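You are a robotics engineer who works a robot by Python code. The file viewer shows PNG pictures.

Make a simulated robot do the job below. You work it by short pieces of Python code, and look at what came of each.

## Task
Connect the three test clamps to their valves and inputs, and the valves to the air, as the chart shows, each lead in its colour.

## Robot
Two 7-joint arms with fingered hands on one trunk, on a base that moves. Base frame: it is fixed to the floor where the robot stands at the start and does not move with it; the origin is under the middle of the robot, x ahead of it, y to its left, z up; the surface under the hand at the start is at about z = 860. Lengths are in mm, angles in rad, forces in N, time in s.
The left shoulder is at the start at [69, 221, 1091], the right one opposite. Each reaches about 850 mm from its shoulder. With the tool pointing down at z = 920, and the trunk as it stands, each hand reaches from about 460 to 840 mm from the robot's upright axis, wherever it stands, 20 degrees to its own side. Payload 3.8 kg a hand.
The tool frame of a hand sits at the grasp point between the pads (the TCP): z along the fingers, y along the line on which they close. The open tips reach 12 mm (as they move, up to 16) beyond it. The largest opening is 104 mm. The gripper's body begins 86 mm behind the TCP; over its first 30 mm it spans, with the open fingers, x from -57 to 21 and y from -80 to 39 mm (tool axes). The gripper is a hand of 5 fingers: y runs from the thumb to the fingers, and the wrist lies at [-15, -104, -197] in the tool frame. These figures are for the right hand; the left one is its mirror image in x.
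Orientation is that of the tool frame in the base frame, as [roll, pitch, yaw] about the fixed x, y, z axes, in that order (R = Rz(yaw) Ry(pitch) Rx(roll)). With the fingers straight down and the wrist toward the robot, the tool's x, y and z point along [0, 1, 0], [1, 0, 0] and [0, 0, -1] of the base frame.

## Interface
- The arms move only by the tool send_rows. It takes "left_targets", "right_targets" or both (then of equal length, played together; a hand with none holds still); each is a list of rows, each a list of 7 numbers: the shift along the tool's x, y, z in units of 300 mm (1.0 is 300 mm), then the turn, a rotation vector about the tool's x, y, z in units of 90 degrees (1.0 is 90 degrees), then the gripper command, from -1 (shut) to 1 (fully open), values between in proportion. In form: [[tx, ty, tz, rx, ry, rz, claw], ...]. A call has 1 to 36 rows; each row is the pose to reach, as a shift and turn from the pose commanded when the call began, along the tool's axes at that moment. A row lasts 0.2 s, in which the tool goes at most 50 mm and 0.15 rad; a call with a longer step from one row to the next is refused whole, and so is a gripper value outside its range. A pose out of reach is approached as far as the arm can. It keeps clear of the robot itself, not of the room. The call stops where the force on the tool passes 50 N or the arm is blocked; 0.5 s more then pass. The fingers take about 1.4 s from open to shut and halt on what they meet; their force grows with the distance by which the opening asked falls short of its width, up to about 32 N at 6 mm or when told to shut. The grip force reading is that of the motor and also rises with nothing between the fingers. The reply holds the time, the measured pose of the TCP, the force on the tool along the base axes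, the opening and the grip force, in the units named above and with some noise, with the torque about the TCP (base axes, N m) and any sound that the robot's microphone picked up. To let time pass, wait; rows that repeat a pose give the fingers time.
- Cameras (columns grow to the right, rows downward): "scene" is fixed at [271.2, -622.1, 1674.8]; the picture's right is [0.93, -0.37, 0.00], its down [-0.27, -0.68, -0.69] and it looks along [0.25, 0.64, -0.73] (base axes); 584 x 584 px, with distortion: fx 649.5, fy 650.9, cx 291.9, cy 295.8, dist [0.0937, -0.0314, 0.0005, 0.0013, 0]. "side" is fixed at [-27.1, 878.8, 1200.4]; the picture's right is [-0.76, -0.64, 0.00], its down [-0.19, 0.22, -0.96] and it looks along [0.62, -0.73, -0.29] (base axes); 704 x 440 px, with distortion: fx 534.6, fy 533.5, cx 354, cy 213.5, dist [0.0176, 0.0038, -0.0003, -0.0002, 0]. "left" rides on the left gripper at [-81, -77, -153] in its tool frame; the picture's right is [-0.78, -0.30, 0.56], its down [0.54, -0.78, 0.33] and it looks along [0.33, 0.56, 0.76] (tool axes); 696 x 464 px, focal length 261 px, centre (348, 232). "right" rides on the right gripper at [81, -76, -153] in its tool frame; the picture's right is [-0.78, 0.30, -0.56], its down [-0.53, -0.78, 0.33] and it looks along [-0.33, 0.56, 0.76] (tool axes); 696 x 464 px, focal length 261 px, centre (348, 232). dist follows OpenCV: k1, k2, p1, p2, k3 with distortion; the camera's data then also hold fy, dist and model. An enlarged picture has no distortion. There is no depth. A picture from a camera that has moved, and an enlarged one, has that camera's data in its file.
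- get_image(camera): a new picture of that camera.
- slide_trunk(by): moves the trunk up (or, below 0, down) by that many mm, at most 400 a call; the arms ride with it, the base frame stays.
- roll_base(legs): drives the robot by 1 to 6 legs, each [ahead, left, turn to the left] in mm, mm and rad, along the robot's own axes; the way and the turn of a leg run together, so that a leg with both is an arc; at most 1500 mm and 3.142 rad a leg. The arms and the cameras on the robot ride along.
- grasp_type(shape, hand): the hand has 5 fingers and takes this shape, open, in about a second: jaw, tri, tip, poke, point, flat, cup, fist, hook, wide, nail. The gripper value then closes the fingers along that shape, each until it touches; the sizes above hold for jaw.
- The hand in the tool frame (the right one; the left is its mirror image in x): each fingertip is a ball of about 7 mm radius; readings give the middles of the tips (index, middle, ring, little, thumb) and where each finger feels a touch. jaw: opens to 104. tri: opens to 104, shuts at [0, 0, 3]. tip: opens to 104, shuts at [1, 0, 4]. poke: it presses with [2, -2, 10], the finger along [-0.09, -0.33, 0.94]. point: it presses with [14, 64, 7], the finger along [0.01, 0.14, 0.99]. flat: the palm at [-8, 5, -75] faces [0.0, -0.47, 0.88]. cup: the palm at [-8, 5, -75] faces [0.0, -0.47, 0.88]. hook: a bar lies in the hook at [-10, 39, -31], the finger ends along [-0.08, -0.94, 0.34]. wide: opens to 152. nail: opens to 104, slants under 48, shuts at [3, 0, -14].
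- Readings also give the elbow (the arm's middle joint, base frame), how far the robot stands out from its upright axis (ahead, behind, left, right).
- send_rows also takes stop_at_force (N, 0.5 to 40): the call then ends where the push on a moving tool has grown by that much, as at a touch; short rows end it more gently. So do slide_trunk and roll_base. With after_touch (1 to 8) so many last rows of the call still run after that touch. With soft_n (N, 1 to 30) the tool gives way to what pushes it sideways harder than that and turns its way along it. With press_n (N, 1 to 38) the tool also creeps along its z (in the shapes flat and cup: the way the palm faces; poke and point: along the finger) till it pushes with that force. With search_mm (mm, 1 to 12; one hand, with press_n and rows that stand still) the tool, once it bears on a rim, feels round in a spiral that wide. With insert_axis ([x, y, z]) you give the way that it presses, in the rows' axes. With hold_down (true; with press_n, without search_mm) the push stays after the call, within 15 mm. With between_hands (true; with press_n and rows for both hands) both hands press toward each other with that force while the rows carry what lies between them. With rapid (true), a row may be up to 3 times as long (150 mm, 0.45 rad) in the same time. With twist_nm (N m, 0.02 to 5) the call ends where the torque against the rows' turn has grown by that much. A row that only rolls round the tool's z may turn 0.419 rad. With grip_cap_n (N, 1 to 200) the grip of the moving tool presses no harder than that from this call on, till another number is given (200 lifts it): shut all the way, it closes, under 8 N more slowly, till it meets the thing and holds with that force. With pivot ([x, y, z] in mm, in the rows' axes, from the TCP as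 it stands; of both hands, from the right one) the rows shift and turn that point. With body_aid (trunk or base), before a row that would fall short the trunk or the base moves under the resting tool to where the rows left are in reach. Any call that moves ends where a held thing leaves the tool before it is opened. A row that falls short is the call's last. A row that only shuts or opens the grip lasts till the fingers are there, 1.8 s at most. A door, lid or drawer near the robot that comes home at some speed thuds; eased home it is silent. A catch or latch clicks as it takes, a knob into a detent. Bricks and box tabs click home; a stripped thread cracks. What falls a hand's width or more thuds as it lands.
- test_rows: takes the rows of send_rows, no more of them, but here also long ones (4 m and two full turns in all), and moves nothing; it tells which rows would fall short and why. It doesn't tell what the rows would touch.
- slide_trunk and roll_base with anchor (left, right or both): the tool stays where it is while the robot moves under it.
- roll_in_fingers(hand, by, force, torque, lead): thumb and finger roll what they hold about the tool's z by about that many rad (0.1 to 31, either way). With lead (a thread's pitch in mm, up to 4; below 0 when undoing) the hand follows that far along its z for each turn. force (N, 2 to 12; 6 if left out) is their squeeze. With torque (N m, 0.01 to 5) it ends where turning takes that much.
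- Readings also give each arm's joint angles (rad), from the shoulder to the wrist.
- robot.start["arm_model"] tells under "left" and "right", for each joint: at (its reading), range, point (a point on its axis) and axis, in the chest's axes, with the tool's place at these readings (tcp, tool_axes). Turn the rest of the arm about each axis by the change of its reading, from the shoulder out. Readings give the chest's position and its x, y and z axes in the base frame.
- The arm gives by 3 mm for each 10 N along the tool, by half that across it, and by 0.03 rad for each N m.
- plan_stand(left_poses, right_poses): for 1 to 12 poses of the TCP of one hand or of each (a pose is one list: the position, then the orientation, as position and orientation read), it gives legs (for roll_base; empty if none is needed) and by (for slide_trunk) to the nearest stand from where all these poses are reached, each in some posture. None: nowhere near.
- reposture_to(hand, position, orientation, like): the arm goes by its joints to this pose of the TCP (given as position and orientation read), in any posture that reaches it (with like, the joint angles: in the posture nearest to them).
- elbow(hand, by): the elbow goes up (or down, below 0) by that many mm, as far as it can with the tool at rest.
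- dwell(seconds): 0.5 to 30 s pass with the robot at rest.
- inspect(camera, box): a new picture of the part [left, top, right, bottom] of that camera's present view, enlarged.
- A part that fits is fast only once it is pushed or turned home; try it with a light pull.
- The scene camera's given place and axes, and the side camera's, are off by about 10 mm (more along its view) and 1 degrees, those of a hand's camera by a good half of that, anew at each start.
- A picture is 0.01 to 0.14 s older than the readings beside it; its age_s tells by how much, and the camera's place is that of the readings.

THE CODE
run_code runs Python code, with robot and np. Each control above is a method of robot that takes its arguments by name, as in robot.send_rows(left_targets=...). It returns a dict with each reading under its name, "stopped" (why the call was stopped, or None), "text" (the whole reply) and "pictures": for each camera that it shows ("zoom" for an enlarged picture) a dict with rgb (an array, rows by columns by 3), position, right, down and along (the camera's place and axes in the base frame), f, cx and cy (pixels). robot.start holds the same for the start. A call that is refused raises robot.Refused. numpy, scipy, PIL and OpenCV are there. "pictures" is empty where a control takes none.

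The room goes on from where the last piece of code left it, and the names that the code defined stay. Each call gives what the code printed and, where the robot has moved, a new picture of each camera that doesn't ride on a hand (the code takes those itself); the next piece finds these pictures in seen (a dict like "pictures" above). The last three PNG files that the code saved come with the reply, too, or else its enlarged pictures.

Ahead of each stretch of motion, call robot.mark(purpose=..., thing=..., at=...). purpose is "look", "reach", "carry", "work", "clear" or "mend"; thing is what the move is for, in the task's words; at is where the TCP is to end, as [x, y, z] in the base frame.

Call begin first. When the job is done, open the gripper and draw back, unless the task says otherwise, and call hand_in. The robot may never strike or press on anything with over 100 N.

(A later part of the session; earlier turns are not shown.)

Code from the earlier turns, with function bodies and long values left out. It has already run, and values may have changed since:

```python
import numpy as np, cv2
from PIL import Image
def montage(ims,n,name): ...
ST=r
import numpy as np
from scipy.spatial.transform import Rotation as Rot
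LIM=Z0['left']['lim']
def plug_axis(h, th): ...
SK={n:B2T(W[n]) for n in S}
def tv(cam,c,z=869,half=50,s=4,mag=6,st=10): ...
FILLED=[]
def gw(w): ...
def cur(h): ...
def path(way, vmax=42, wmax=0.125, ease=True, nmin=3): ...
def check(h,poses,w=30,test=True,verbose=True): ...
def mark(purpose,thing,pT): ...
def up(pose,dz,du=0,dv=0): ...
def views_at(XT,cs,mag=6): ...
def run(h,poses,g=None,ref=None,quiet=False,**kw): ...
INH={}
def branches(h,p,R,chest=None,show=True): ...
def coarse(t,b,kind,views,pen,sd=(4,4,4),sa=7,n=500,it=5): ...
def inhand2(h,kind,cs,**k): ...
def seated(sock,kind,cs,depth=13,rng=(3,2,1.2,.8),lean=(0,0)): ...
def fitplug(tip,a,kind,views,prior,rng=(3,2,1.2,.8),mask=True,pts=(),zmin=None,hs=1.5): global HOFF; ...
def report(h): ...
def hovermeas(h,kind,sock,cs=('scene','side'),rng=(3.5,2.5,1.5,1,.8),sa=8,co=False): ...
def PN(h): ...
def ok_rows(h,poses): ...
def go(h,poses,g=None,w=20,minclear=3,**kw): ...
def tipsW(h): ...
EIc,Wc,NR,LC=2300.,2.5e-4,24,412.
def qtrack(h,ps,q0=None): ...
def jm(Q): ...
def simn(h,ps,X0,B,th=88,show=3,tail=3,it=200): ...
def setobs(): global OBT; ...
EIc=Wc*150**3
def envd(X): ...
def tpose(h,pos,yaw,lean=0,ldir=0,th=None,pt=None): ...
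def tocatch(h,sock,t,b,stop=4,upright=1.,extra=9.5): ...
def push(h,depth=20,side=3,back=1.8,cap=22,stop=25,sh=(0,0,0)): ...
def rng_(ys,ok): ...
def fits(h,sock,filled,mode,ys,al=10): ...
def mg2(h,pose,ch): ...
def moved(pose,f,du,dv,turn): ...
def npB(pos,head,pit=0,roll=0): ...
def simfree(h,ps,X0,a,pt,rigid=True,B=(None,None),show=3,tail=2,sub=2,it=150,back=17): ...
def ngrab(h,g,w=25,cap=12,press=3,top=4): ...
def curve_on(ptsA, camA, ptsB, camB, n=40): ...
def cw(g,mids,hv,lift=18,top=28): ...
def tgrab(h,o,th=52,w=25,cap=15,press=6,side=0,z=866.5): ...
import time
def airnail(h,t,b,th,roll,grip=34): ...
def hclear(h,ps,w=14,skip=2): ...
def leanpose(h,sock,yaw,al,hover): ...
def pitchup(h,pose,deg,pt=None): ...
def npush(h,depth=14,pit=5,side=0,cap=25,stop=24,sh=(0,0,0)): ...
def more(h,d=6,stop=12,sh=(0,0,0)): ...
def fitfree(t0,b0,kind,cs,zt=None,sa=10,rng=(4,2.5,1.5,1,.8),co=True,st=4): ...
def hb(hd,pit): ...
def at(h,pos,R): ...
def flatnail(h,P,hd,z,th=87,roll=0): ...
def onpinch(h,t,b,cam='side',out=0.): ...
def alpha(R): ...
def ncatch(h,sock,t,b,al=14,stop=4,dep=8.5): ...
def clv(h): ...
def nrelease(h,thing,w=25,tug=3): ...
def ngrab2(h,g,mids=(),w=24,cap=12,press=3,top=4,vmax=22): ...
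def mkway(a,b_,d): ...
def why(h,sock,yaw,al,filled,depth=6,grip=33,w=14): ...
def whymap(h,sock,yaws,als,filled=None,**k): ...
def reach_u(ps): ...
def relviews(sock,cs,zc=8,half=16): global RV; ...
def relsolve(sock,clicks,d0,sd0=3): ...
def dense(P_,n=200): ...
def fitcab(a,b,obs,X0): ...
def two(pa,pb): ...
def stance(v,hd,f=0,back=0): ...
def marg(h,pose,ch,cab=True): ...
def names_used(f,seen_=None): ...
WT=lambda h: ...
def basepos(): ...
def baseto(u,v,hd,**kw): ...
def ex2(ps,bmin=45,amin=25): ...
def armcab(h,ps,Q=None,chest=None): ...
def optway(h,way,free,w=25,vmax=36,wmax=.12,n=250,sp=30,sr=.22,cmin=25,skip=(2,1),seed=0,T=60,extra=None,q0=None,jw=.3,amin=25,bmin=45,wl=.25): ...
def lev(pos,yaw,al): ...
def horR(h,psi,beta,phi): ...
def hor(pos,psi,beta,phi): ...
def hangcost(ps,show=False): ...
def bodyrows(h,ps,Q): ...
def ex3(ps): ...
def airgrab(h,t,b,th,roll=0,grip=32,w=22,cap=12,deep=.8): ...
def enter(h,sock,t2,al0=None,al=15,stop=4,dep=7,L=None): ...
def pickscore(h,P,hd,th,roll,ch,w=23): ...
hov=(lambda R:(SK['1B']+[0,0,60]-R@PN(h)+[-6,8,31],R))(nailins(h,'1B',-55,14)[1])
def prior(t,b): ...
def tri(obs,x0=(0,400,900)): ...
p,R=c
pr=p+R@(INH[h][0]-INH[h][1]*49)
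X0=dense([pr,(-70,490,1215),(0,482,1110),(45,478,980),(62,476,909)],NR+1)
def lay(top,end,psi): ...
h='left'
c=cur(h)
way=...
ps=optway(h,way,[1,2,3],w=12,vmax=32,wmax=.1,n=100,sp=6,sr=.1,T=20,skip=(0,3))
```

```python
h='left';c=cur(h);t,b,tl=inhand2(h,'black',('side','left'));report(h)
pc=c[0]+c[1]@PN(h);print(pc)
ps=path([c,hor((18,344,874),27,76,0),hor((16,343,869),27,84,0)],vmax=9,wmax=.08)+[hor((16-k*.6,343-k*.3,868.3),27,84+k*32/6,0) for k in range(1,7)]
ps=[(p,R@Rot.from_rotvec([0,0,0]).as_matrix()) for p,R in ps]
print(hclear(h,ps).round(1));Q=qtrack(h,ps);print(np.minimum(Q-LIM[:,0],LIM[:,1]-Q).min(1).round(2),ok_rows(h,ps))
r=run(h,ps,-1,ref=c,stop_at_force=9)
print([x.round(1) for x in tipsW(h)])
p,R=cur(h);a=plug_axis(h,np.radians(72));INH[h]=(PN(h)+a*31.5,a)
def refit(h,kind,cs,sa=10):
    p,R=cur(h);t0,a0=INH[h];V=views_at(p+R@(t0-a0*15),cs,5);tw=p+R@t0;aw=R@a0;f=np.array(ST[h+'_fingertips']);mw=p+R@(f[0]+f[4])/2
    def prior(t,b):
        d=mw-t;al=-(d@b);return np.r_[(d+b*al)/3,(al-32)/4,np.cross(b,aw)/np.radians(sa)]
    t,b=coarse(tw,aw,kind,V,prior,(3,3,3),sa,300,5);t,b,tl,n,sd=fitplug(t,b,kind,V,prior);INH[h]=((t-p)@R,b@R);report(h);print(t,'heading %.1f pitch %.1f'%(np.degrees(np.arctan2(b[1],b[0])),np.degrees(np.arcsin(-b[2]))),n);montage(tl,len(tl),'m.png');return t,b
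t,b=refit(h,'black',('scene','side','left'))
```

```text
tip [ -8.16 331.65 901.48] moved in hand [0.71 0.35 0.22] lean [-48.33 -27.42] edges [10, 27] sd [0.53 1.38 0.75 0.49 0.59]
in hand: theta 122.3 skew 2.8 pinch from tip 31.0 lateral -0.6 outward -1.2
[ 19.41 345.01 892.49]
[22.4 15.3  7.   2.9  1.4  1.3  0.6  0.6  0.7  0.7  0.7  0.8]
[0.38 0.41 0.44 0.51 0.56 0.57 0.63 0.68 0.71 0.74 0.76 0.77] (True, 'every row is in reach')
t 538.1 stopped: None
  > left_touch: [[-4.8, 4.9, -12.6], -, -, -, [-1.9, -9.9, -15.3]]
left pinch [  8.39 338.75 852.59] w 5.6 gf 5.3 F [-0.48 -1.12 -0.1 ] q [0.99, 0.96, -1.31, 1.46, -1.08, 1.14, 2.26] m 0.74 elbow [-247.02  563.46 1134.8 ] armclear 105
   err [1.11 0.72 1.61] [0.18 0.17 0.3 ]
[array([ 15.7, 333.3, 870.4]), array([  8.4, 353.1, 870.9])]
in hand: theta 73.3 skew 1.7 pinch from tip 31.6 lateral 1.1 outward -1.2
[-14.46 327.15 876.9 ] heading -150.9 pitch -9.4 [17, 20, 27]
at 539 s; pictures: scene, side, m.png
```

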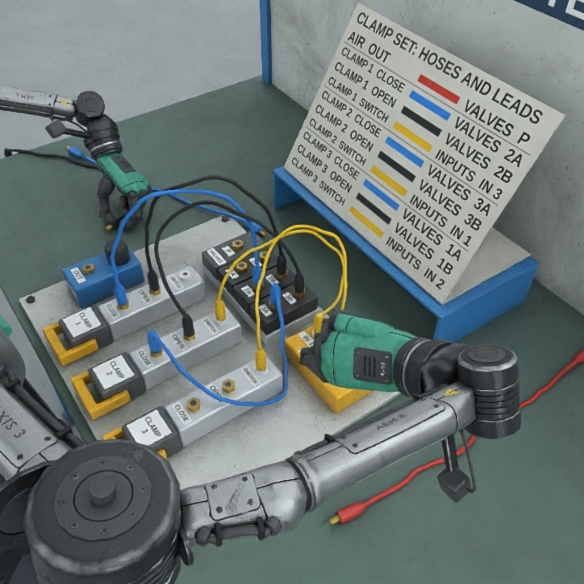

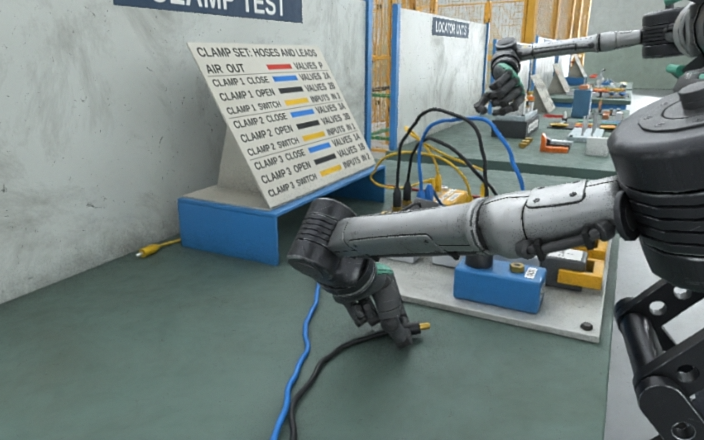

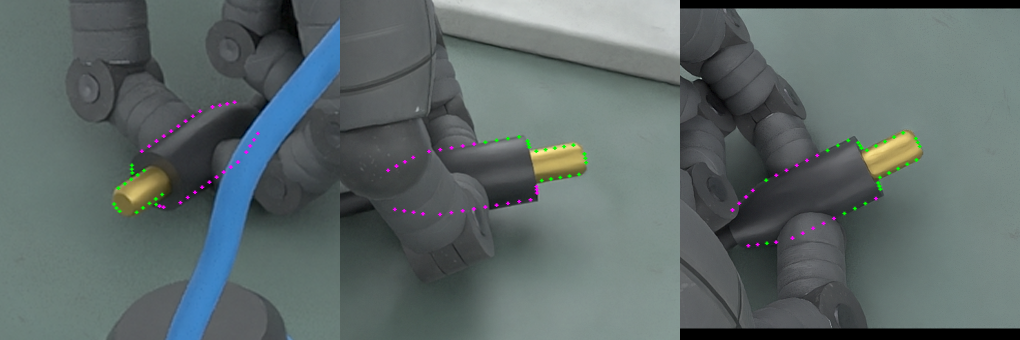

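```python
h='left';c=cur(h);p,R=c;print(ST['left_fingertips'],ST['left_width'])
pr=p+R@(INH[h][0]-INH[h][1]*49)
X1=dense([pr,(70,385,864),(85,450,863),(55,510,863),(-20,535,863),(-100,520,863),(-140,505,864)],NR+1);print(np.linalg.norm(np.diff(X1,axis=0),axis=1).sum())
hov=leanpose(h,'1B',-55,15,12)
print('lean',np.degrees((hov[1]@INH[h][1])[:2]))
for nm,mids in dict(a=[hor((25,325,905),22,100,0),hor((55,255,985),-5,60,0),hor((120,135,1020),-42,25,0)],b=[hor((25,325,905),15,100,0),hor((55,255,985),-35,65,0),hor((120,135,1020),-60,30,0)]).items():
    ps=path([c,up(c,12),*mids,up(hov,22),hov],vmax=30,wmax=.11);Q=qtrack(h,ps);print(nm,len(ps),np.minimum(Q-LIM[:,0],LIM[:,1]-Q).min(1).round(2),hclear(h,ps).round(),armcab(h,ps,Q).min())
    out2=simfree(h,ps,X1,INH[h][1],PN(h),show=3)
```

```text
[[-4.2, 8.1, -14.0], [8.4, -2.2, -58.5], [24.6, -5.3, -64.7], [36.8, -5.8, -69.9], [-2.1, -12.8, -15.5]] 5.6
395.7948841518876
lean [-0.44 -2.33]
a 25 [0.72 0.71 0.71 0.7  0.74 0.69 0.64 0.59 0.55 0.51 0.48 0.47 0.48 0.51 0.54 0.58 0.64 0.7  0.78 0.88 0.95 0.82 0.69 0.66 0.66] [11. 23. 30. 37. 48. 58. 66. 66. 66. 67. 70. 75. 81. 87. 82. 72. 62. 53. 45. 35. 27. 23. 16. 21. 22.] 166.48091355230258
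0 [ 14. 342. 878.] piv -0 skew -5 q1 [ 90. 428. 864.] mid [ 54. 519. 863.] q3 [-44. 539. 863.] end [-142.  507.  862.] dir -157/1
3 [ 25. 325. 905.] piv 5 skew -9 q1 [ 97. 410. 893.] mid [ 55. 497. 869.] q3 [-41. 529. 863.] end [-143.  518.  862.] dir -170/2
6 [ 36. 302. 938.] piv 8 skew -14 q1 [103. 382. 935.] mid [ 56. 460. 892.] q3 [-34. 502. 868.] end [-134.  524.  862.] dir 169/2
9 [ 47. 273. 971.] piv 7 skew -16 q1 [116. 346. 989.] mid [ 82. 425. 937.] q3 [  6. 477. 892.] end [-84. 518. 861.] dir 157/15
12 [ 63. 240. 994.] piv 4 skew -19 q1 [ 124.  308. 1032.] mid [102. 390. 977.] q3 [ 45. 449. 915.] end [-27. 499. 862.] dir 146/30
15 [  84.  200. 1011.] piv -4 skew -20 q1 [ 124.  271. 1064.] mid [ 107.  352. 1007.] q3 [ 67. 413. 933.] end [ 18. 469. 862.] dir 132/43
18 [ 112.  150. 1020.] piv -14 skew -17 q1 [ 119.  224. 1080.] mid [ 102.  305. 1021.] q3 [ 78. 367. 942.] end [ 50. 426. 863.] dir 115/50
21 [ 151.   79. 1009.] piv -19 skew -10 q1 [ 136.  155. 1069.] mid [ 114.  237. 1014.] q3 [ 93. 304. 938.] end [ 71. 370. 862.] dir 108/47
24 [163.  57. 971.] piv -15 skew -5 q1 [ 145.  128. 1046.] mid [ 119.  218. 1007.] q3 [ 97. 290. 936.] end [ 76. 357. 862.] dir 108/46
25 [163.  57. 971.] piv -15 skew -5 q1 [ 145.  128. 1046.] mid [ 119.  218. 1007.] q3 [ 97. 289. 937.] end [ 76. 356. 861.] dir 108/47
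b 27 [0.72 0.74 0.77 0.8  0.85 0.83 0.82 0.81 0.8  0.79 0.78 0.77 0.77 0.78 0.79 0.81 0.84 0.88 0.88 0.86 0.84 0.84 0.86 0.79 0.71 0.69 0.68] [10. 22. 29. 33. 40. 48. 56. 61. 60. 58. 57. 56. 56. 58. 62. 70. 79. 83. 70. 58. 47. 37. 29. 24. 16. 21. 22.] 168.41235629764088
0 [ 14. 342. 878.] piv -0 skew -5 q1 [ 90. 428. 864.] mid [ 54. 519. 863.] q3 [-44. 539. 863.] end [-142.  507.  862.] dir -157/1
3 [ 23. 329. 901.] piv 5 skew -9 q1 [ 98. 410. 887.] mid [ 56. 497. 866.] q3 [-40. 529. 863.] end [-143.  518.  862.] dir -169/2
6 [ 32. 312. 924.] piv 7 skew -14 q1 [107. 383. 913.] mid [ 60. 464. 877.] q3 [-32. 506. 864.] end [-133.  525.  862.] dir 172/2
9 [ 39. 294. 949.] piv 8 skew -16 q1 [124. 348. 946.] mid [ 89. 428. 898.] q3 [  7. 482. 870.] end [-88. 521. 862.] dir 159/3
12 [ 48. 270. 974.] piv 8 skew -16 q1 [143. 301. 983.] mid [134. 381. 925.] q3 [ 68. 447. 882.] end [-16. 502. 861.] dir 148/9
15 [ 63. 239. 994.] piv 6 skew -17 q1 [ 154.  262. 1024.] mid [162. 342. 964.] q3 [114. 410. 905.] end [ 45. 473. 861.] dir 139/23
18 [  90.  189. 1014.] piv -7 skew -20 q1 [ 147.  240. 1069.] mid [ 150.  322. 1010.] q3 [121. 386. 935.] end [ 81. 446. 862.] dir 125/44
21 [ 124.  127. 1019.] piv -18 skew -12 q1 [ 136.  197. 1082.] mid [ 129.  280. 1023.] q3 [116. 344. 943.] end [101. 406. 863.] dir 105/51
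24 [163.  58. 996.] piv -18 skew -9 q1 [ 152.  136. 1058.] mid [ 137.  223. 1007.] q3 [124. 295. 935.] end [110. 366. 862.] dir 101/44
27 [163.  57. 971.] piv -14 skew -7 q1 [ 153.  129. 1047.] mid [ 137.  222. 1008.] q3 [124. 295. 937.] end [111. 363. 861.] dir 101/47
at 539 s; pictures: none, as the robot has not moved
```

```python
for nm,mids in dict(c=[hor((5,335,910),25,85,0),hor((-5,300,975),15,30,0),hor((55,195,1020),-28,14,0),hor((130,100,1015),-50,15,0)],d=[hor((0,335,910),27,85,0),hor((-35,290,990),25,35,0),hor((20,185,1025),-15,10,0),hor((120,100,1015),-48,14,0)]).items():
    ps=path([c,up(c,12),*mids,up(hov,22),hov],vmax=30,wmax=.12);Q=qtrack(h,ps);print(nm,len(ps),np.minimum(Q-LIM[:,0],LIM[:,1]-Q).min(1).round(2),hclear(h,ps).round(),armcab(h,ps,Q).min(),check(h,ps,12,test=False).min(0).round())
    out2=simfree(h,ps,X1,INH[h][1],PN(h),show=3)
```

```text
29 rows; min: hand 11@0, plugs 21@28, arm 97@28, other 305@26, body 91@13, joint% 0@13 table  jump 0.56 qend [0.86, 0.18, -0.83, 1.06, -1.14, 1.2, 0.26]
c 29 [0.72 0.7  0.67 0.64 0.58 0.49 0.4  0.32 0.25 0.18 0.13 0.08 0.03 0.   0.04 0.07 0.11 0.17 0.24 0.33 0.43 0.56 0.69 0.84 0.83 0.72 0.61 0.58 0.58] [11. 22. 29. 33. 37. 43. 50. 58. 66. 62. 58. 54. 51. 49. 50. 52. 55. 62. 69. 74. 62. 46. 36. 26. 22. 22. 16. 21. 22.] 164.64933603166432 [ 11.  21.  97. 305.  91.   0.   0.]
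0 [ 14. 342. 878.] piv -0 skew -5 q1 [ 90. 428. 864.] mid [ 54. 519. 863.] q3 [-44. 539. 863.] end [-142.  507.  862.] dir -157/1
3 [  9. 338. 901.] piv 5 skew -6 q1 [ 85. 423. 894.] mid [ 52. 512. 869.] q3 [-44. 540. 863.] end [-144.  517.  862.] dir -163/2
6 [  3. 333. 918.] piv 8 skew -7 q1 [ 77. 415. 932.] mid [ 49. 501. 891.] q3 [-43. 534. 866.] end [-145.  527.  862.] dir -172/2
9 [ -1. 323. 942.] piv 8 skew -10 q1 [ 59. 404. 983.] mid [ 36. 488. 937.] q3 [-44. 527. 887.] end [-143.  534.  861.] dir 179/12
12 [ -4. 307. 967.] piv 4 skew -12 q1 [  21.  384. 1037.] mid [ -6. 472. 997.] q3 [-66. 518. 928.] end [-141.  539.  861.] dir 168/39
15 [  1. 283. 991.] piv -4 skew -16 q1 [ -11.  357. 1061.] mid [ -50.  438. 1015.] q3 [-92. 494. 940.] end [-139.  541.  862.] dir 136/49
18 [  30.  232. 1015.] piv -14 skew -16 q1 [  -0.  306. 1072.] mid [ -40.  381. 1015.] q3 [-75. 441. 939.] end [-110.  500.  862.] dir 121/47
21 [  73.  170. 1020.] piv -19 skew -10 q1 [  34.  242. 1075.] mid [  -6.  315. 1017.] q3 [-40. 375. 940.] end [-73. 434. 862.] dir 119/48
24 [ 128.  102. 1015.] piv -21 skew -4 q1 [  89.  172. 1072.] mid [  45.  245. 1015.] q3 [  8. 303. 939.] end [-29. 361. 862.] dir 123/47
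27 [163.  57. 978.] piv -17 skew -1 q1 [ 126.  123. 1049.] mid [  78.  201. 1006.] q3 [ 37. 263. 935.] end [ -4. 323. 862.] dir 124/45
29 [163.  57. 971.] piv -16 skew -1 q1 [ 128.  121. 1046.] mid [  79.  201. 1007.] q3 [ 38. 263. 936.] end [ -2. 322. 862.] dir 124/46
29 rows; min: hand 12@0, plugs 21@28, arm 102@28, other 305@26, body 46@13, joint% -22@12 table  jump 0.63 qend [1.62, 0.18, -2.3, 1.06, -2.57, -1.0, 2.68]
d 29 [ 0.72  0.69  0.65  0.61  0.55  0.45  0.34  0.24  0.11  0.   -0.09 -0.09 -0.22 -0.17 -0.11 -0.08 -0.04  0.02  0.09  0.18  0.28  0.41  0.33  0.31  0.27  0.3
  0.27  0.26  0.26] [11. 22. 29. 33. 37. 43. 53. 64. 60. 57. 55. 55. 55. 55. 56. 59. 65. 70. 54. 40. 31. 21. 17. 14. 17. 19. 16. 21. 22.] 167.32619151272394 [ 12.  21. 102. 305.  46. -22.   0.]
0 [ 14. 342. 878.] piv -0 skew -5 q1 [ 90. 428. 864.] mid [ 54. 519. 863.] q3 [-44. 539. 863.] end [-142.  507.  862.] dir -157/1
3 [  6. 338. 901.] piv 5 skew -5 q1 [ 83. 423. 894.] mid [ 52. 513. 869.] q3 [-44. 541. 863.] end [-145.  517.  862.] dir -162/2
6 [ -5. 332. 920.] piv 8 skew -6 q1 [ 69. 415. 936.] mid [ 46. 501. 894.] q3 [-44. 536. 866.] end [-146.  527.  862.] dir -171/2
9 [-23. 315. 957.] piv 9 skew -8 q1 [ 38. 396. 998.] mid [ 25. 482. 949.] q3 [-49. 524. 893.] end [-145.  535.  861.] dir 177/15
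12 [-35. 292. 989.] piv 7 skew -12 q1 [ -11.  371. 1055.] mid [ -31.  459. 1010.] q3 [-80. 509. 936.] end [-143.  540.  861.] dir 158/45
15 [ -24.  255. 1010.] piv -2 skew -20 q1 [ -36.  336. 1068.] mid [ -67.  415. 1013.] q3 [-101.  477.  938.] end [-138.  536.  862.] dir 122/47
18 [   7.  203. 1024.] piv -12 skew -18 q1 [ -27.  278. 1078.] mid [ -59.  355. 1019.] q3 [-85. 417. 941.] end [-110.  479.  862.] dir 112/49
21 [  54.  152. 1023.] piv -18 skew -11 q1 [  12.  225. 1077.] mid [ -26.  298. 1017.] q3 [-57. 359. 940.] end [-86. 420. 862.] dir 116/48
24 [ 122.   98. 1015.] piv -21 skew -3 q1 [  79.  168. 1071.] mid [  33.  238. 1014.] q3 [ -7. 296. 939.] end [-46. 353. 862.] dir 124/47
27 [163.  57. 978.] piv -17 skew -0 q1 [ 123.  121. 1049.] mid [  71.  196. 1006.] q3 [ 26. 256. 935.] end [-17. 314. 862.] dir 127/45
29 [163.  57. 971.] piv -16 skew -0 q1 [ 125.  119. 1046.] mid [  72.  196. 1006.] q3 [ 27. 256. 936.] end [-16. 313. 862.] dir 128/46
at 539 s; pictures: none, as the robot has not moved
```

```python
mids=[hor((8,335,912),18,84,0),hor((8,297,978),-8,32,0),hor((58,195,1020),-36,15,0),hor((130,100,1015),-52,15,0)]
ps=optway(h,[c,up(c,12),*mids,up(hov,22),hov],[3,4],w=12,vmax=30,wmax=.12,n=80,sp=6,sr=.09,T=20,cmin=15,skip=(3,3),jw=.2)
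out2=simfree(h,ps,X1,INH[h][1],PN(h),show=6)
mark('carry','black lead for valve 1B',hov[0])
r=go(h,ps,-1,w=12,ref=c,minclear=3,grip_cap_n=18);time.sleep(1.3)
t,b=hovermeas(h,'black','1B',co=True,sa=12)
```

```text
opt: 80 tries J 7.0 rows 28 jm 0.22 clear 23 jump 0.37 armcab 167 body 125 qend [0.92, 0.22, -0.96, 1.06, -1.0, 1.14, 0.22] [[0.0, 0.0, 0.0, 0.0, 0.0, 0.0], [0.0, 0.0, 0.0, 0.0, 0.0, 0.0]] (True, 'every row is in reach')
0 [ 14. 342. 878.] piv -0 skew -5 q1 [ 90. 428. 864.] mid [ 54. 519. 863.] q3 [-44. 539. 863.] end [-142.  507.  862.] dir -157/1
6 [  7. 334. 917.] piv 8 skew -9 q1 [ 85. 411. 928.] mid [ 53. 496. 888.] q3 [-40. 530. 865.] end [-143.  526.  862.] dir -175/2
12 [  6. 311. 963.] piv 1 skew -15 q1 [  44.  383. 1027.] mid [ 15. 469. 984.] q3 [-51. 514. 920.] end [-132.  537.  861.] dir 167/33
18 [  45.  217. 1018.] piv -18 skew -12 q1 [  15.  290. 1075.] mid [ -23.  365. 1017.] q3 [-56. 424. 940.] end [-90. 483. 862.] dir 120/48
24 [ 146.   79. 1010.] piv -21 skew -3 q1 [ 108.  149. 1068.] mid [  65.  223. 1012.] q3 [ 28. 283. 938.] end [ -9. 343. 862.] dir 122/46
28 [163.  57. 971.] piv -16 skew -1 q1 [ 129.  122. 1046.] mid [  81.  202. 1007.] q3 [ 41. 265. 936.] end [  2. 325. 862.] dir 123/46
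28 rows; min: hand 11@0, plugs 21@27, arm 97@27, other 305@25, body 125@27, joint% 22@14 table  jump 0.37 qend [0.92, 0.22, -0.96, 1.06, -1.0, 1.14, 0.22]
t 548.1 stopped: None
  > left_touch: [[-4.4, 4.4, -12.9], -, -, -, [-1.9, -10.7, -13.9]]
left pinch [172.81  41.2  967.84] w 4.1 gf 8.3 F [ 0.7  -0.07 -0.3 ] q [1.02, 0.28, -1.17, 1.06, -0.77, 1.06, 0.14] m 0.68 elbow [-140.47  406.29 1087.4 ] armclear 96
   err [-0.58 -0.91 -0.47] [-0.24 -0.25 -0.07]
in hand: theta 70.3 skew 1.5 pinch from tip 31.4 lateral -0.1 outward 0.8
tip-socket [ 2.91 -3.25 11.97] lean [ 1.73 -4.99] edges [10, 13, 24] sd [0.21 0.4  0.27 0.47 0.67] [array([-0.87,  0.95,  0.14])]
at 548 s; pictures: scene, side, m.png
```

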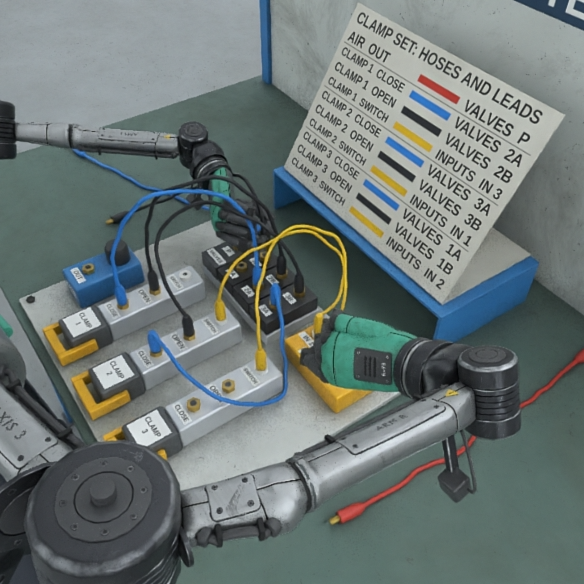

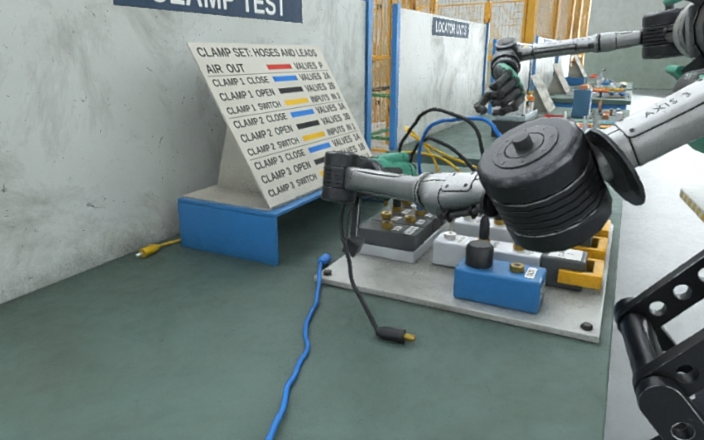

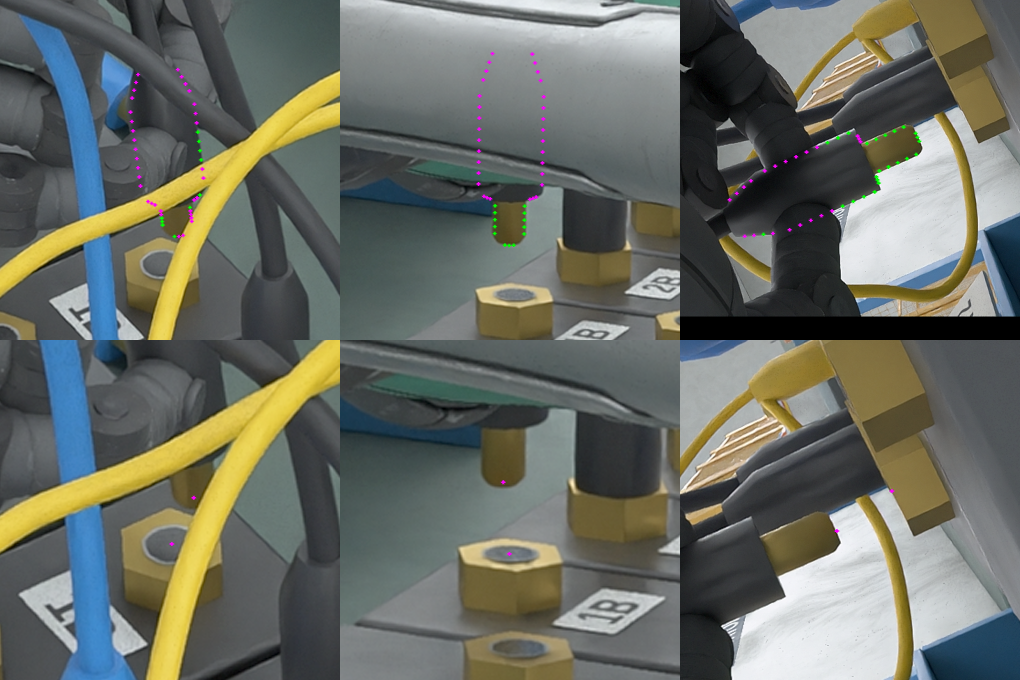

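```python
mark('work','black lead into valve 1B',SK['1B']+[0,0,22])
r=enter(h,'1B',t,al0=19,al=19,stop=4.5)
```

```text
L 31.4 lean now [ 2.8 -6. ] at entry [ 0.3 -2.5]
clear [21. 21. 20. 20. 20. 19. 19. 19. 19. 19. 18. 18.]
t 551.1 stopped: None
  > left_touch: [[-4.5, 5.1, -12.8], -, -, -, [-2.3, -9.2, -14.8]]
left pinch [172.06  42.17 950.66] w 4.4 gf 18.1 F [-0.05 -0.19  3.8 ] q [1.04, 0.26, -1.21, 1.02, -0.8, 1.06, 0.2] m 0.67 elbow [-133.86  403.03 1089.3 ] armclear 93
   err [0.73 0.85 2.98] [-0.06  0.3   0.1 ]
pinch over socket [ 1.02  1.11 27.4 ]
at 551 s; pictures: scene, side
```

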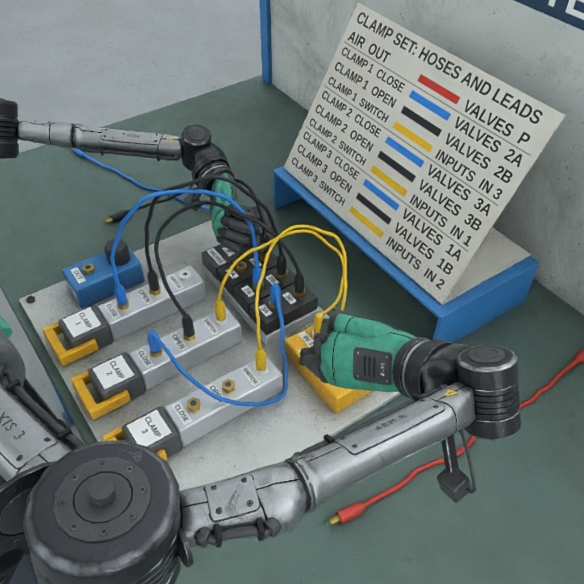

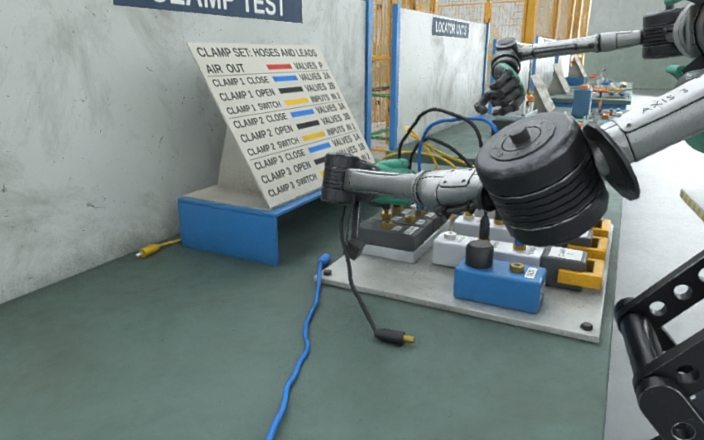

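```python
relviews('1B',('scene','side','left'),zc=10,half=22)
```

```text
at 551 s; pictures: a.png
```

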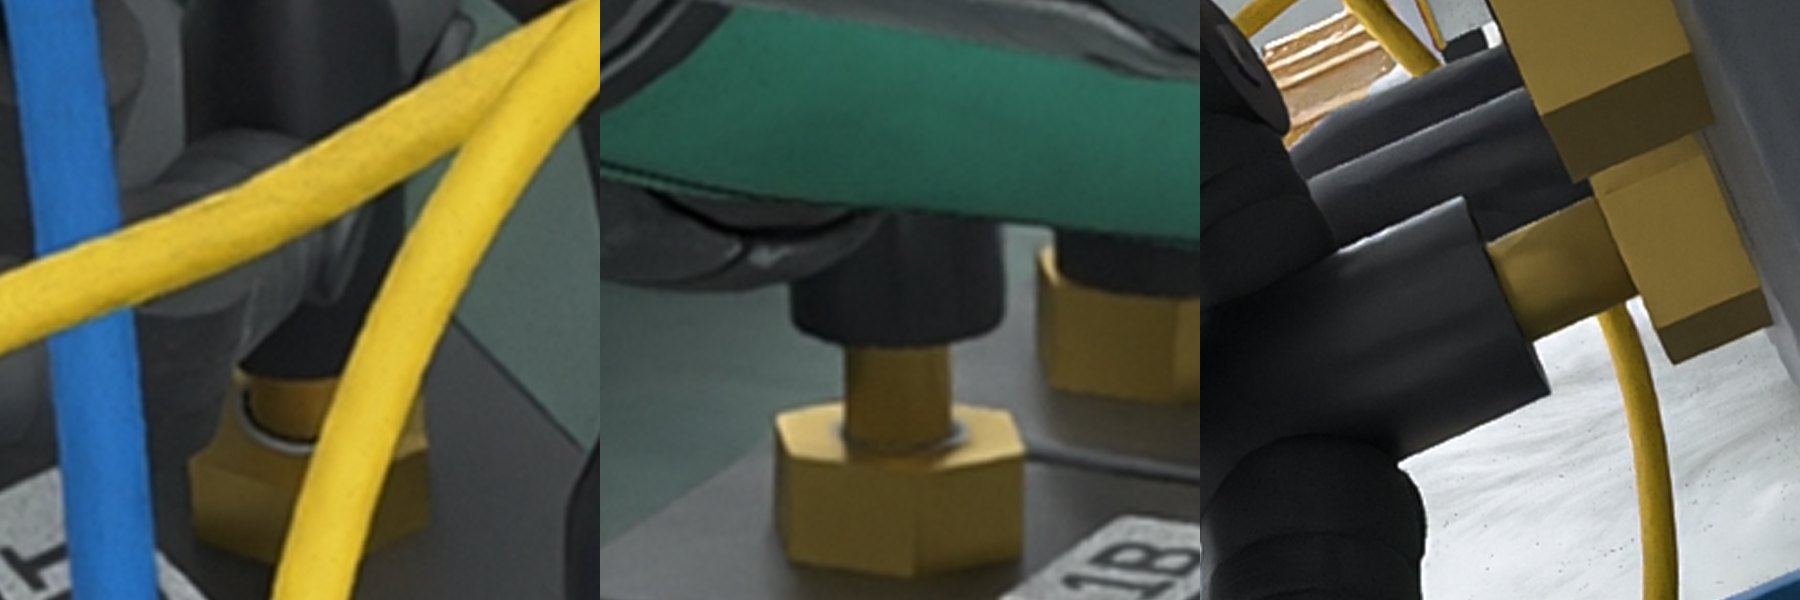

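```python
r=npush(h,17,4,side=2.5,stop=22,sh=(-.7,-.7,0));print([l for l in r['text'].split('\n') if 'heard' in l or 'sound' in l]);I,T=tipsW(h);print((I+T)/2-SK['1B'])
```

```text
clear [7.05]
t 553.2 stopped: None
  > left_touch: [[-4.2, 5.1, -13.4], -, -, -, [-2.2, -10.7, -14.7]]
  > heard: snap
left pinch [171.86  41.24 938.82] w 4.0 gf 24.8 F [-0.44 -3.49 15.8 ] q [1.07, 0.24, -1.24, 0.98, -0.82, 1.07, 0.24] m 0.64 elbow [-130.11  396.04 1095.5 ] armclear 93
   err [-1.29 -2.    6.39] [-0.23 -0.16 -0.12]
[-4.4, 8.0, -13.3] [-1.3, -11.9, -15.0]
['heard: snap']
[ 0.63 -0.96 16.69]
at 553 s; pictures: scene, side
```

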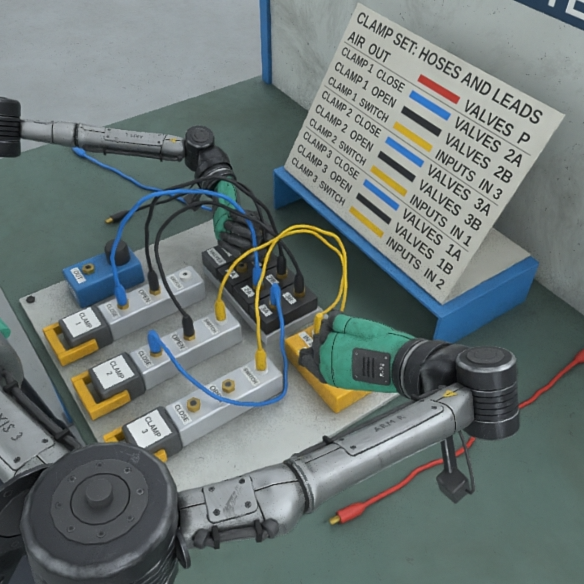

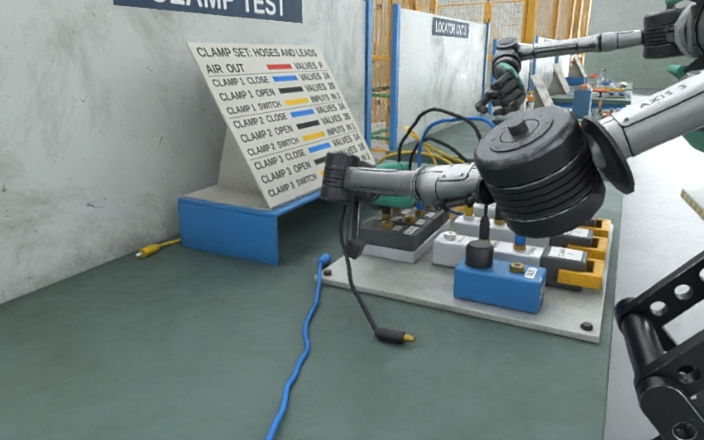

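```python
r1=robot.inspect(camera='scene',box=[90,110,290,310]);r2=robot.inspect(camera='side',box=[280,130,560,360])
Image.fromarray(np.hstack([cv2.resize(r1['pictures']['zoom']['rgb'],(700,700)),cv2.resize(r2['pictures']['zoom']['rgb'],(1115,700))])).save('a.png')
Image.fromarray(robot.get_image(camera='left')['pictures']['left']['rgb']).save('b.png')
p,R=cur(h);print('wrist',p+R@WT(h),'cam',p+R@[-81,-77,-153],R.round(2))
```

```text
wrist [ 155.14  248.36 1030.3 ] cam [134.25 229.56 924.78] [[ 0.23 -0.82  0.53]
 [-0.32 -0.57 -0.76]
 [ 0.92  0.   -0.39]]
at 553 s; pictures: a.png, b.png
```

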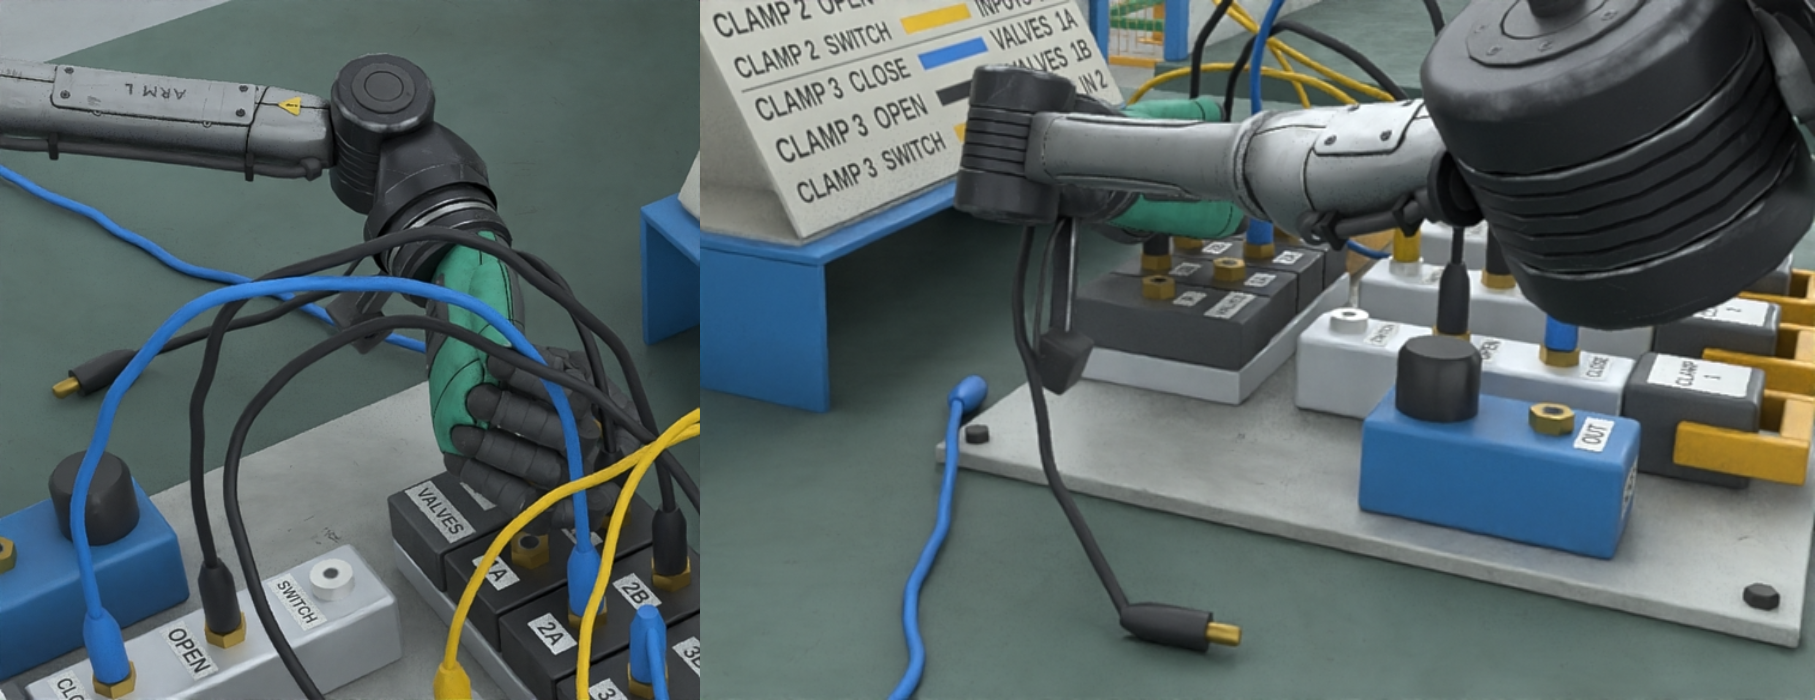

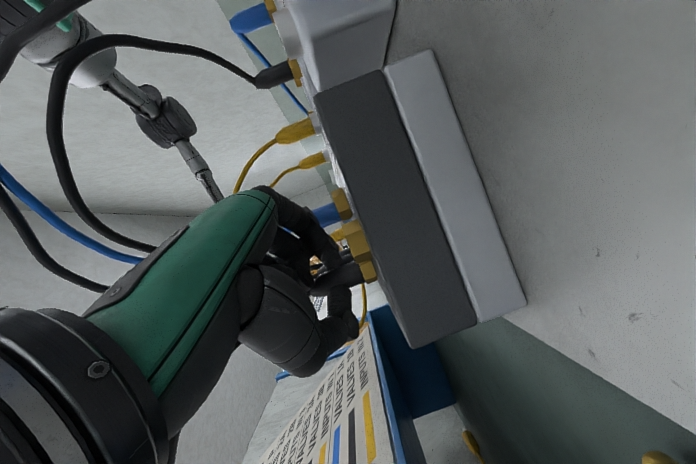

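```python
r=nrelease(h,'black lead in valve 1B',w=22,tug=2.5);FILLED.append('1B')
c=cur(h);z=c[1][:,2]
b1=(c[0]-z*30+[0,0,8],c[1]);b2=(c[0]-z*48+[-12,0,75],c[1]);b3=hor((95,185,1130),-52,32,0);b4=hor((95,400,1170),-50,45,0)
ps=path([c,b1,b2,b3,b4],vmax=36);Q=qtrack(h,ps);print(hclear(h,ps,22).round(),np.minimum(Q-LIM[:,0],LIM[:,1]-Q).min(1).round(2))
mark('clear','black lead in valve 1B',b4[0])
r=go(h,ps,gw(22),w=22,minclear=-5,ref=c)
```

```text
t 555.3 stopped: None
  > left_mean force: [-1.23, 1.54, 1.1]
  > left_touch: [-, [10.6, -0.1, -24.0], -, -, -]
  > right_mean force: [0.26, -0.26, 0.18]
left pinch [171.08  41.03 939.3 ] w 22.5 gf 0.1 F [-2.17  2.49  0.9 ] q [1.07, 0.25, -1.24, 1.0, -0.82, 1.06, 0.26] m 0.65 elbow [-130.27  402.97 1094.1 ] armclear 92
   err [ 0.52  1.78 -8.39] [0.29 0.18 0.05]
[  0.  19.  24.   8.   4.  23.  47.  73. 104. 136. 168. 200. 232. 264. 278. 282.] [0.69 0.79 0.86 0.91 0.98 0.93 0.88 0.85 0.81 0.72 0.64 0.55 0.47 0.38 0.32 0.3 ]
16 rows; min: hand 22@0, plugs -2@0, arm 99@0, other 316@0, body 150@0, joint% 30@15 valves  jump 0.14 qend [1.53, 0.97, -1.2, 1.28, -0.73, 1.7, 0.76]
t 559.1 stopped: None
left pinch [ 101.68  389.24 1158.23] w 22.8 gf 0.1 F [-1.12  0.48 -0.9 ] q [1.47, 0.98, -1.14, 1.29, -0.76, 1.71, 0.77] m 0.30 elbow [-223.28  572.58 1227.8 ] armclear 289
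   err [-2.22  0.63 -0.47] [-0.2  -0.35 -0.19]
at 559 s; pictures: scene, side
```

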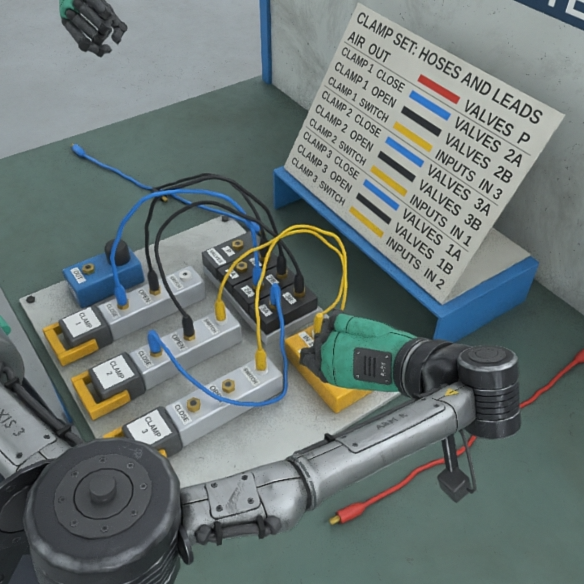

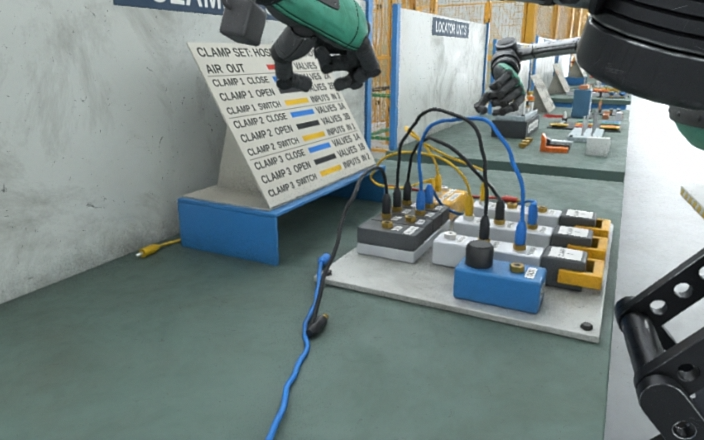

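```python
t,b,tl=seated('1B','black',('scene','side'))
Image.fromarray(np.hstack([tv('scene',(120,350),half=70,s=3.5,mag=5),tv('side',(120,350),half=70,s=3.5,mag=4),tv('left',(120,350),half=70,s=3.5,mag=3)])).save('a.png')
r1=robot.inspect(camera='scene',box=[110,130,310,330]);r2=robot.inspect(camera='side',box=[250,150,530,380])
Image.fromarray(np.hstack([cv2.resize(r1['pictures']['zoom']['rgb'],(700,700)),cv2.resize(r2['pictures']['zoom']['rgb'],(1115,700))])).save('b.png')
```

```text
1B depth 13.2 lean [-0.77 -0.23] edges [10, 28] sd [0.16 0.31 0.2  0.51 0.55]
at 559 s; pictures: a.png, b.png
```

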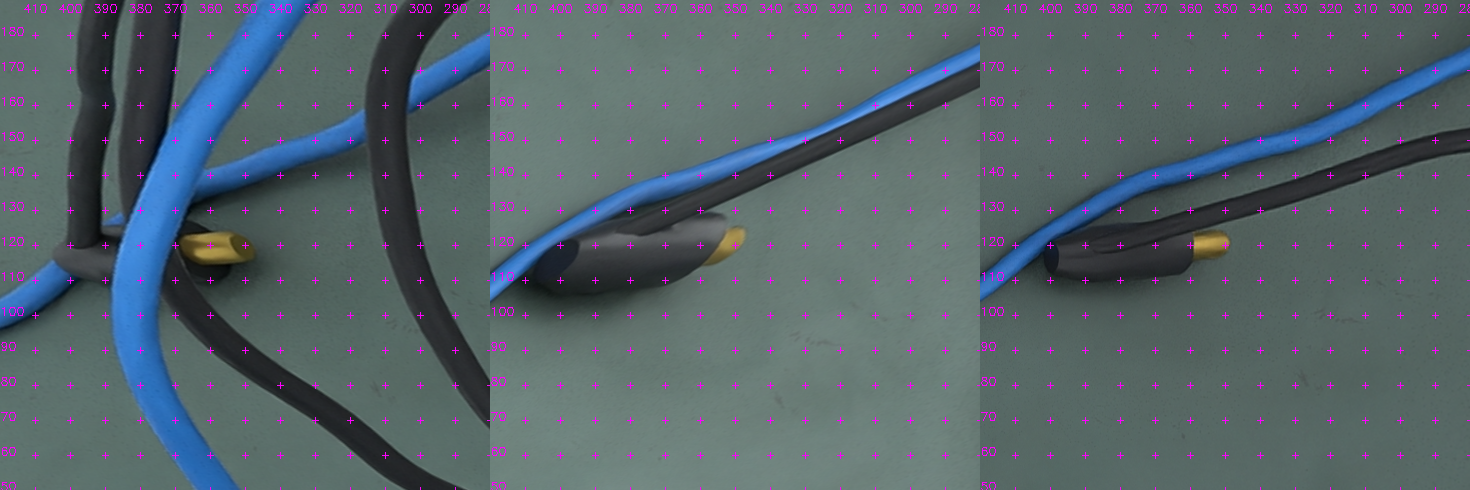

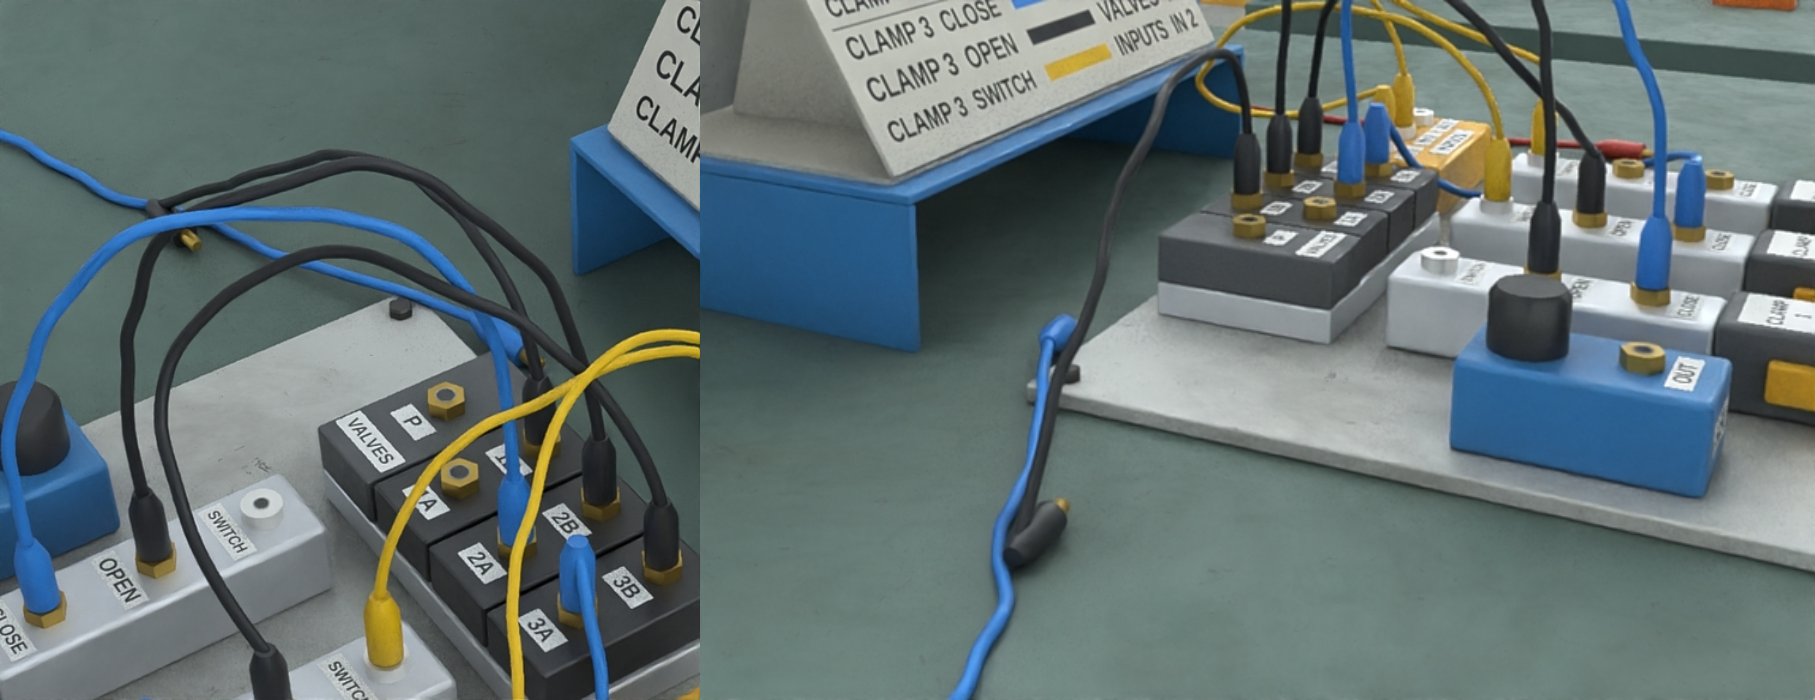

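```python
h='left'
whymap(h,'C3O',range(-60,91,10),(15,20,25,30))
print()
whymap(h,'C3C',range(-60,91,10),(15,20,25,30),filled=FILLED+['C3O'])
```

```text
C3O -60   -2 plug  #45 |    4 cl0   #48 |   11 cl0   #48 |   16 plug  #48
C3O -50    3 plug  #45 |    9 cl0   #48 |   15 cl0   #48 |   20 plug  #48
C3O -40   -3 plug  #45 |    7 plug  #45 |   15 hd0   #48 |   24 hd0   #48
C3O -30  -13 hd1   #48 |  -10 hd1   #48 |    1 hd1   #48 |   15 hd1   #48
C3O -20  -31 hd1   #48 |  -16 hd1   #48 |   -1 hd1   #48 |   13 hd1   #48
C3O -10  -31 hd1   #48 |  -16 hd1   #48 |   -1 hd1   #48 |   13 hd1   #48
C3O 0  -20 hd1   #48 |  -16 hd1   #48 |   -1 hd1   #48 |   13 hd1   #48
C3O 10    1 hd2   #48 |    1 hd2   #48 |    8 hd2   #48 |   19 hd2   #48
C3O 20  -13 hd2   #48 |   -9 hd2   #48 |    2 hd2   #48 |   15 hd2   #48
C3O 30  -12 hd2   #48 |   -9 hd2   #48 |    2 hd2   #48 |   16 hd2   #48
C3O 40   -9 hd2   #48 |   -6 hd2   #48 |    4 hd2   #48 |   17 hd2   #48
C3O 50   15 panel #48 |   22 plug  #3  |   22 plug  #3  |   22 plug  #3 
C3O 60   15 panel #48 |   16 plug  #3  |   16 plug  #3  |   16 plug  #3 
C3O 70   11 plug  #3  |   11 plug  #3  |   11 plug  #3  |   11 plug  #3 
C3O 80    7 plug  #3  |    7 plug  #3  |    7 plug  #3  |    7 plug  #3 
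C3O 90    4 plug  #3  |    4 plug  #3  |    4 plug  #3  |    4 plug  #3 

C3C -60   -2 plug  #45 |    5 cl0   #48 |   11 cl0   #48 |   16 plug  #10
C3C -50   -1 hd0   #48 |   -3 hd0   #48 |    4 hd0   #48 |   16 hd0   #48
C3C -40    2 hd1   #48 |    4 hd1   #48 |   11 hd1   #48 |   22 hd1   #48
C3C -30  -13 hd1   #48 |  -11 hd1   #48 |    1 hd1   #48 |   15 hd1   #48
C3C -20  -15 hd1   #48 |  -11 hd1   #48 |    1 hd1   #48 |   15 hd1   #48
C3C -10    7 hd1   #48 |   10 hd1   #48 |   17 hd1   #48 |   26 hd1   #48
C3C 0   24 hd1   #48 |   27 hd1   #48 |   28 cl2   #0  |   28 cl2   #0 
C3C 10   27 hd2   #11 |   28 cl2   #0  |   28 cl2   #0  |   28 cl2   #0 
C3C 20   27 hd2   #11 |   28 cl2   #9  |   28 cl2   #0  |   28 cl2   #0 
C3C 30   26 hd2   #10 |   27 hd2   #10 |   27 hd2   #10 |   27 hd2   #10
C3C 40   24 hd2   #10 |   25 hd2   #10 |   25 hd2   #10 |   25 hd2   #10
C3C 50   23 plug  #3  |   23 plug  #3  |   23 plug  #3  |   23 plug  #3 
C3C 60   17 plug  #3  |   17 plug  #3  |   17 plug  #3  |   17 plug  #3 
C3C 70   11 plug  #3  |   11 plug  #3  |   11 plug  #3  |   11 plug  #3 
C3C 80    7 plug  #3  |    7 plug  #3  |    7 plug  #3  |    7 plug  #3 
C3C 90    5 plug  #3  |    5 plug  #3  |    5 plug  #3  |    5 plug  #3
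at 559 s; pictures: none, as the robot has not moved
```

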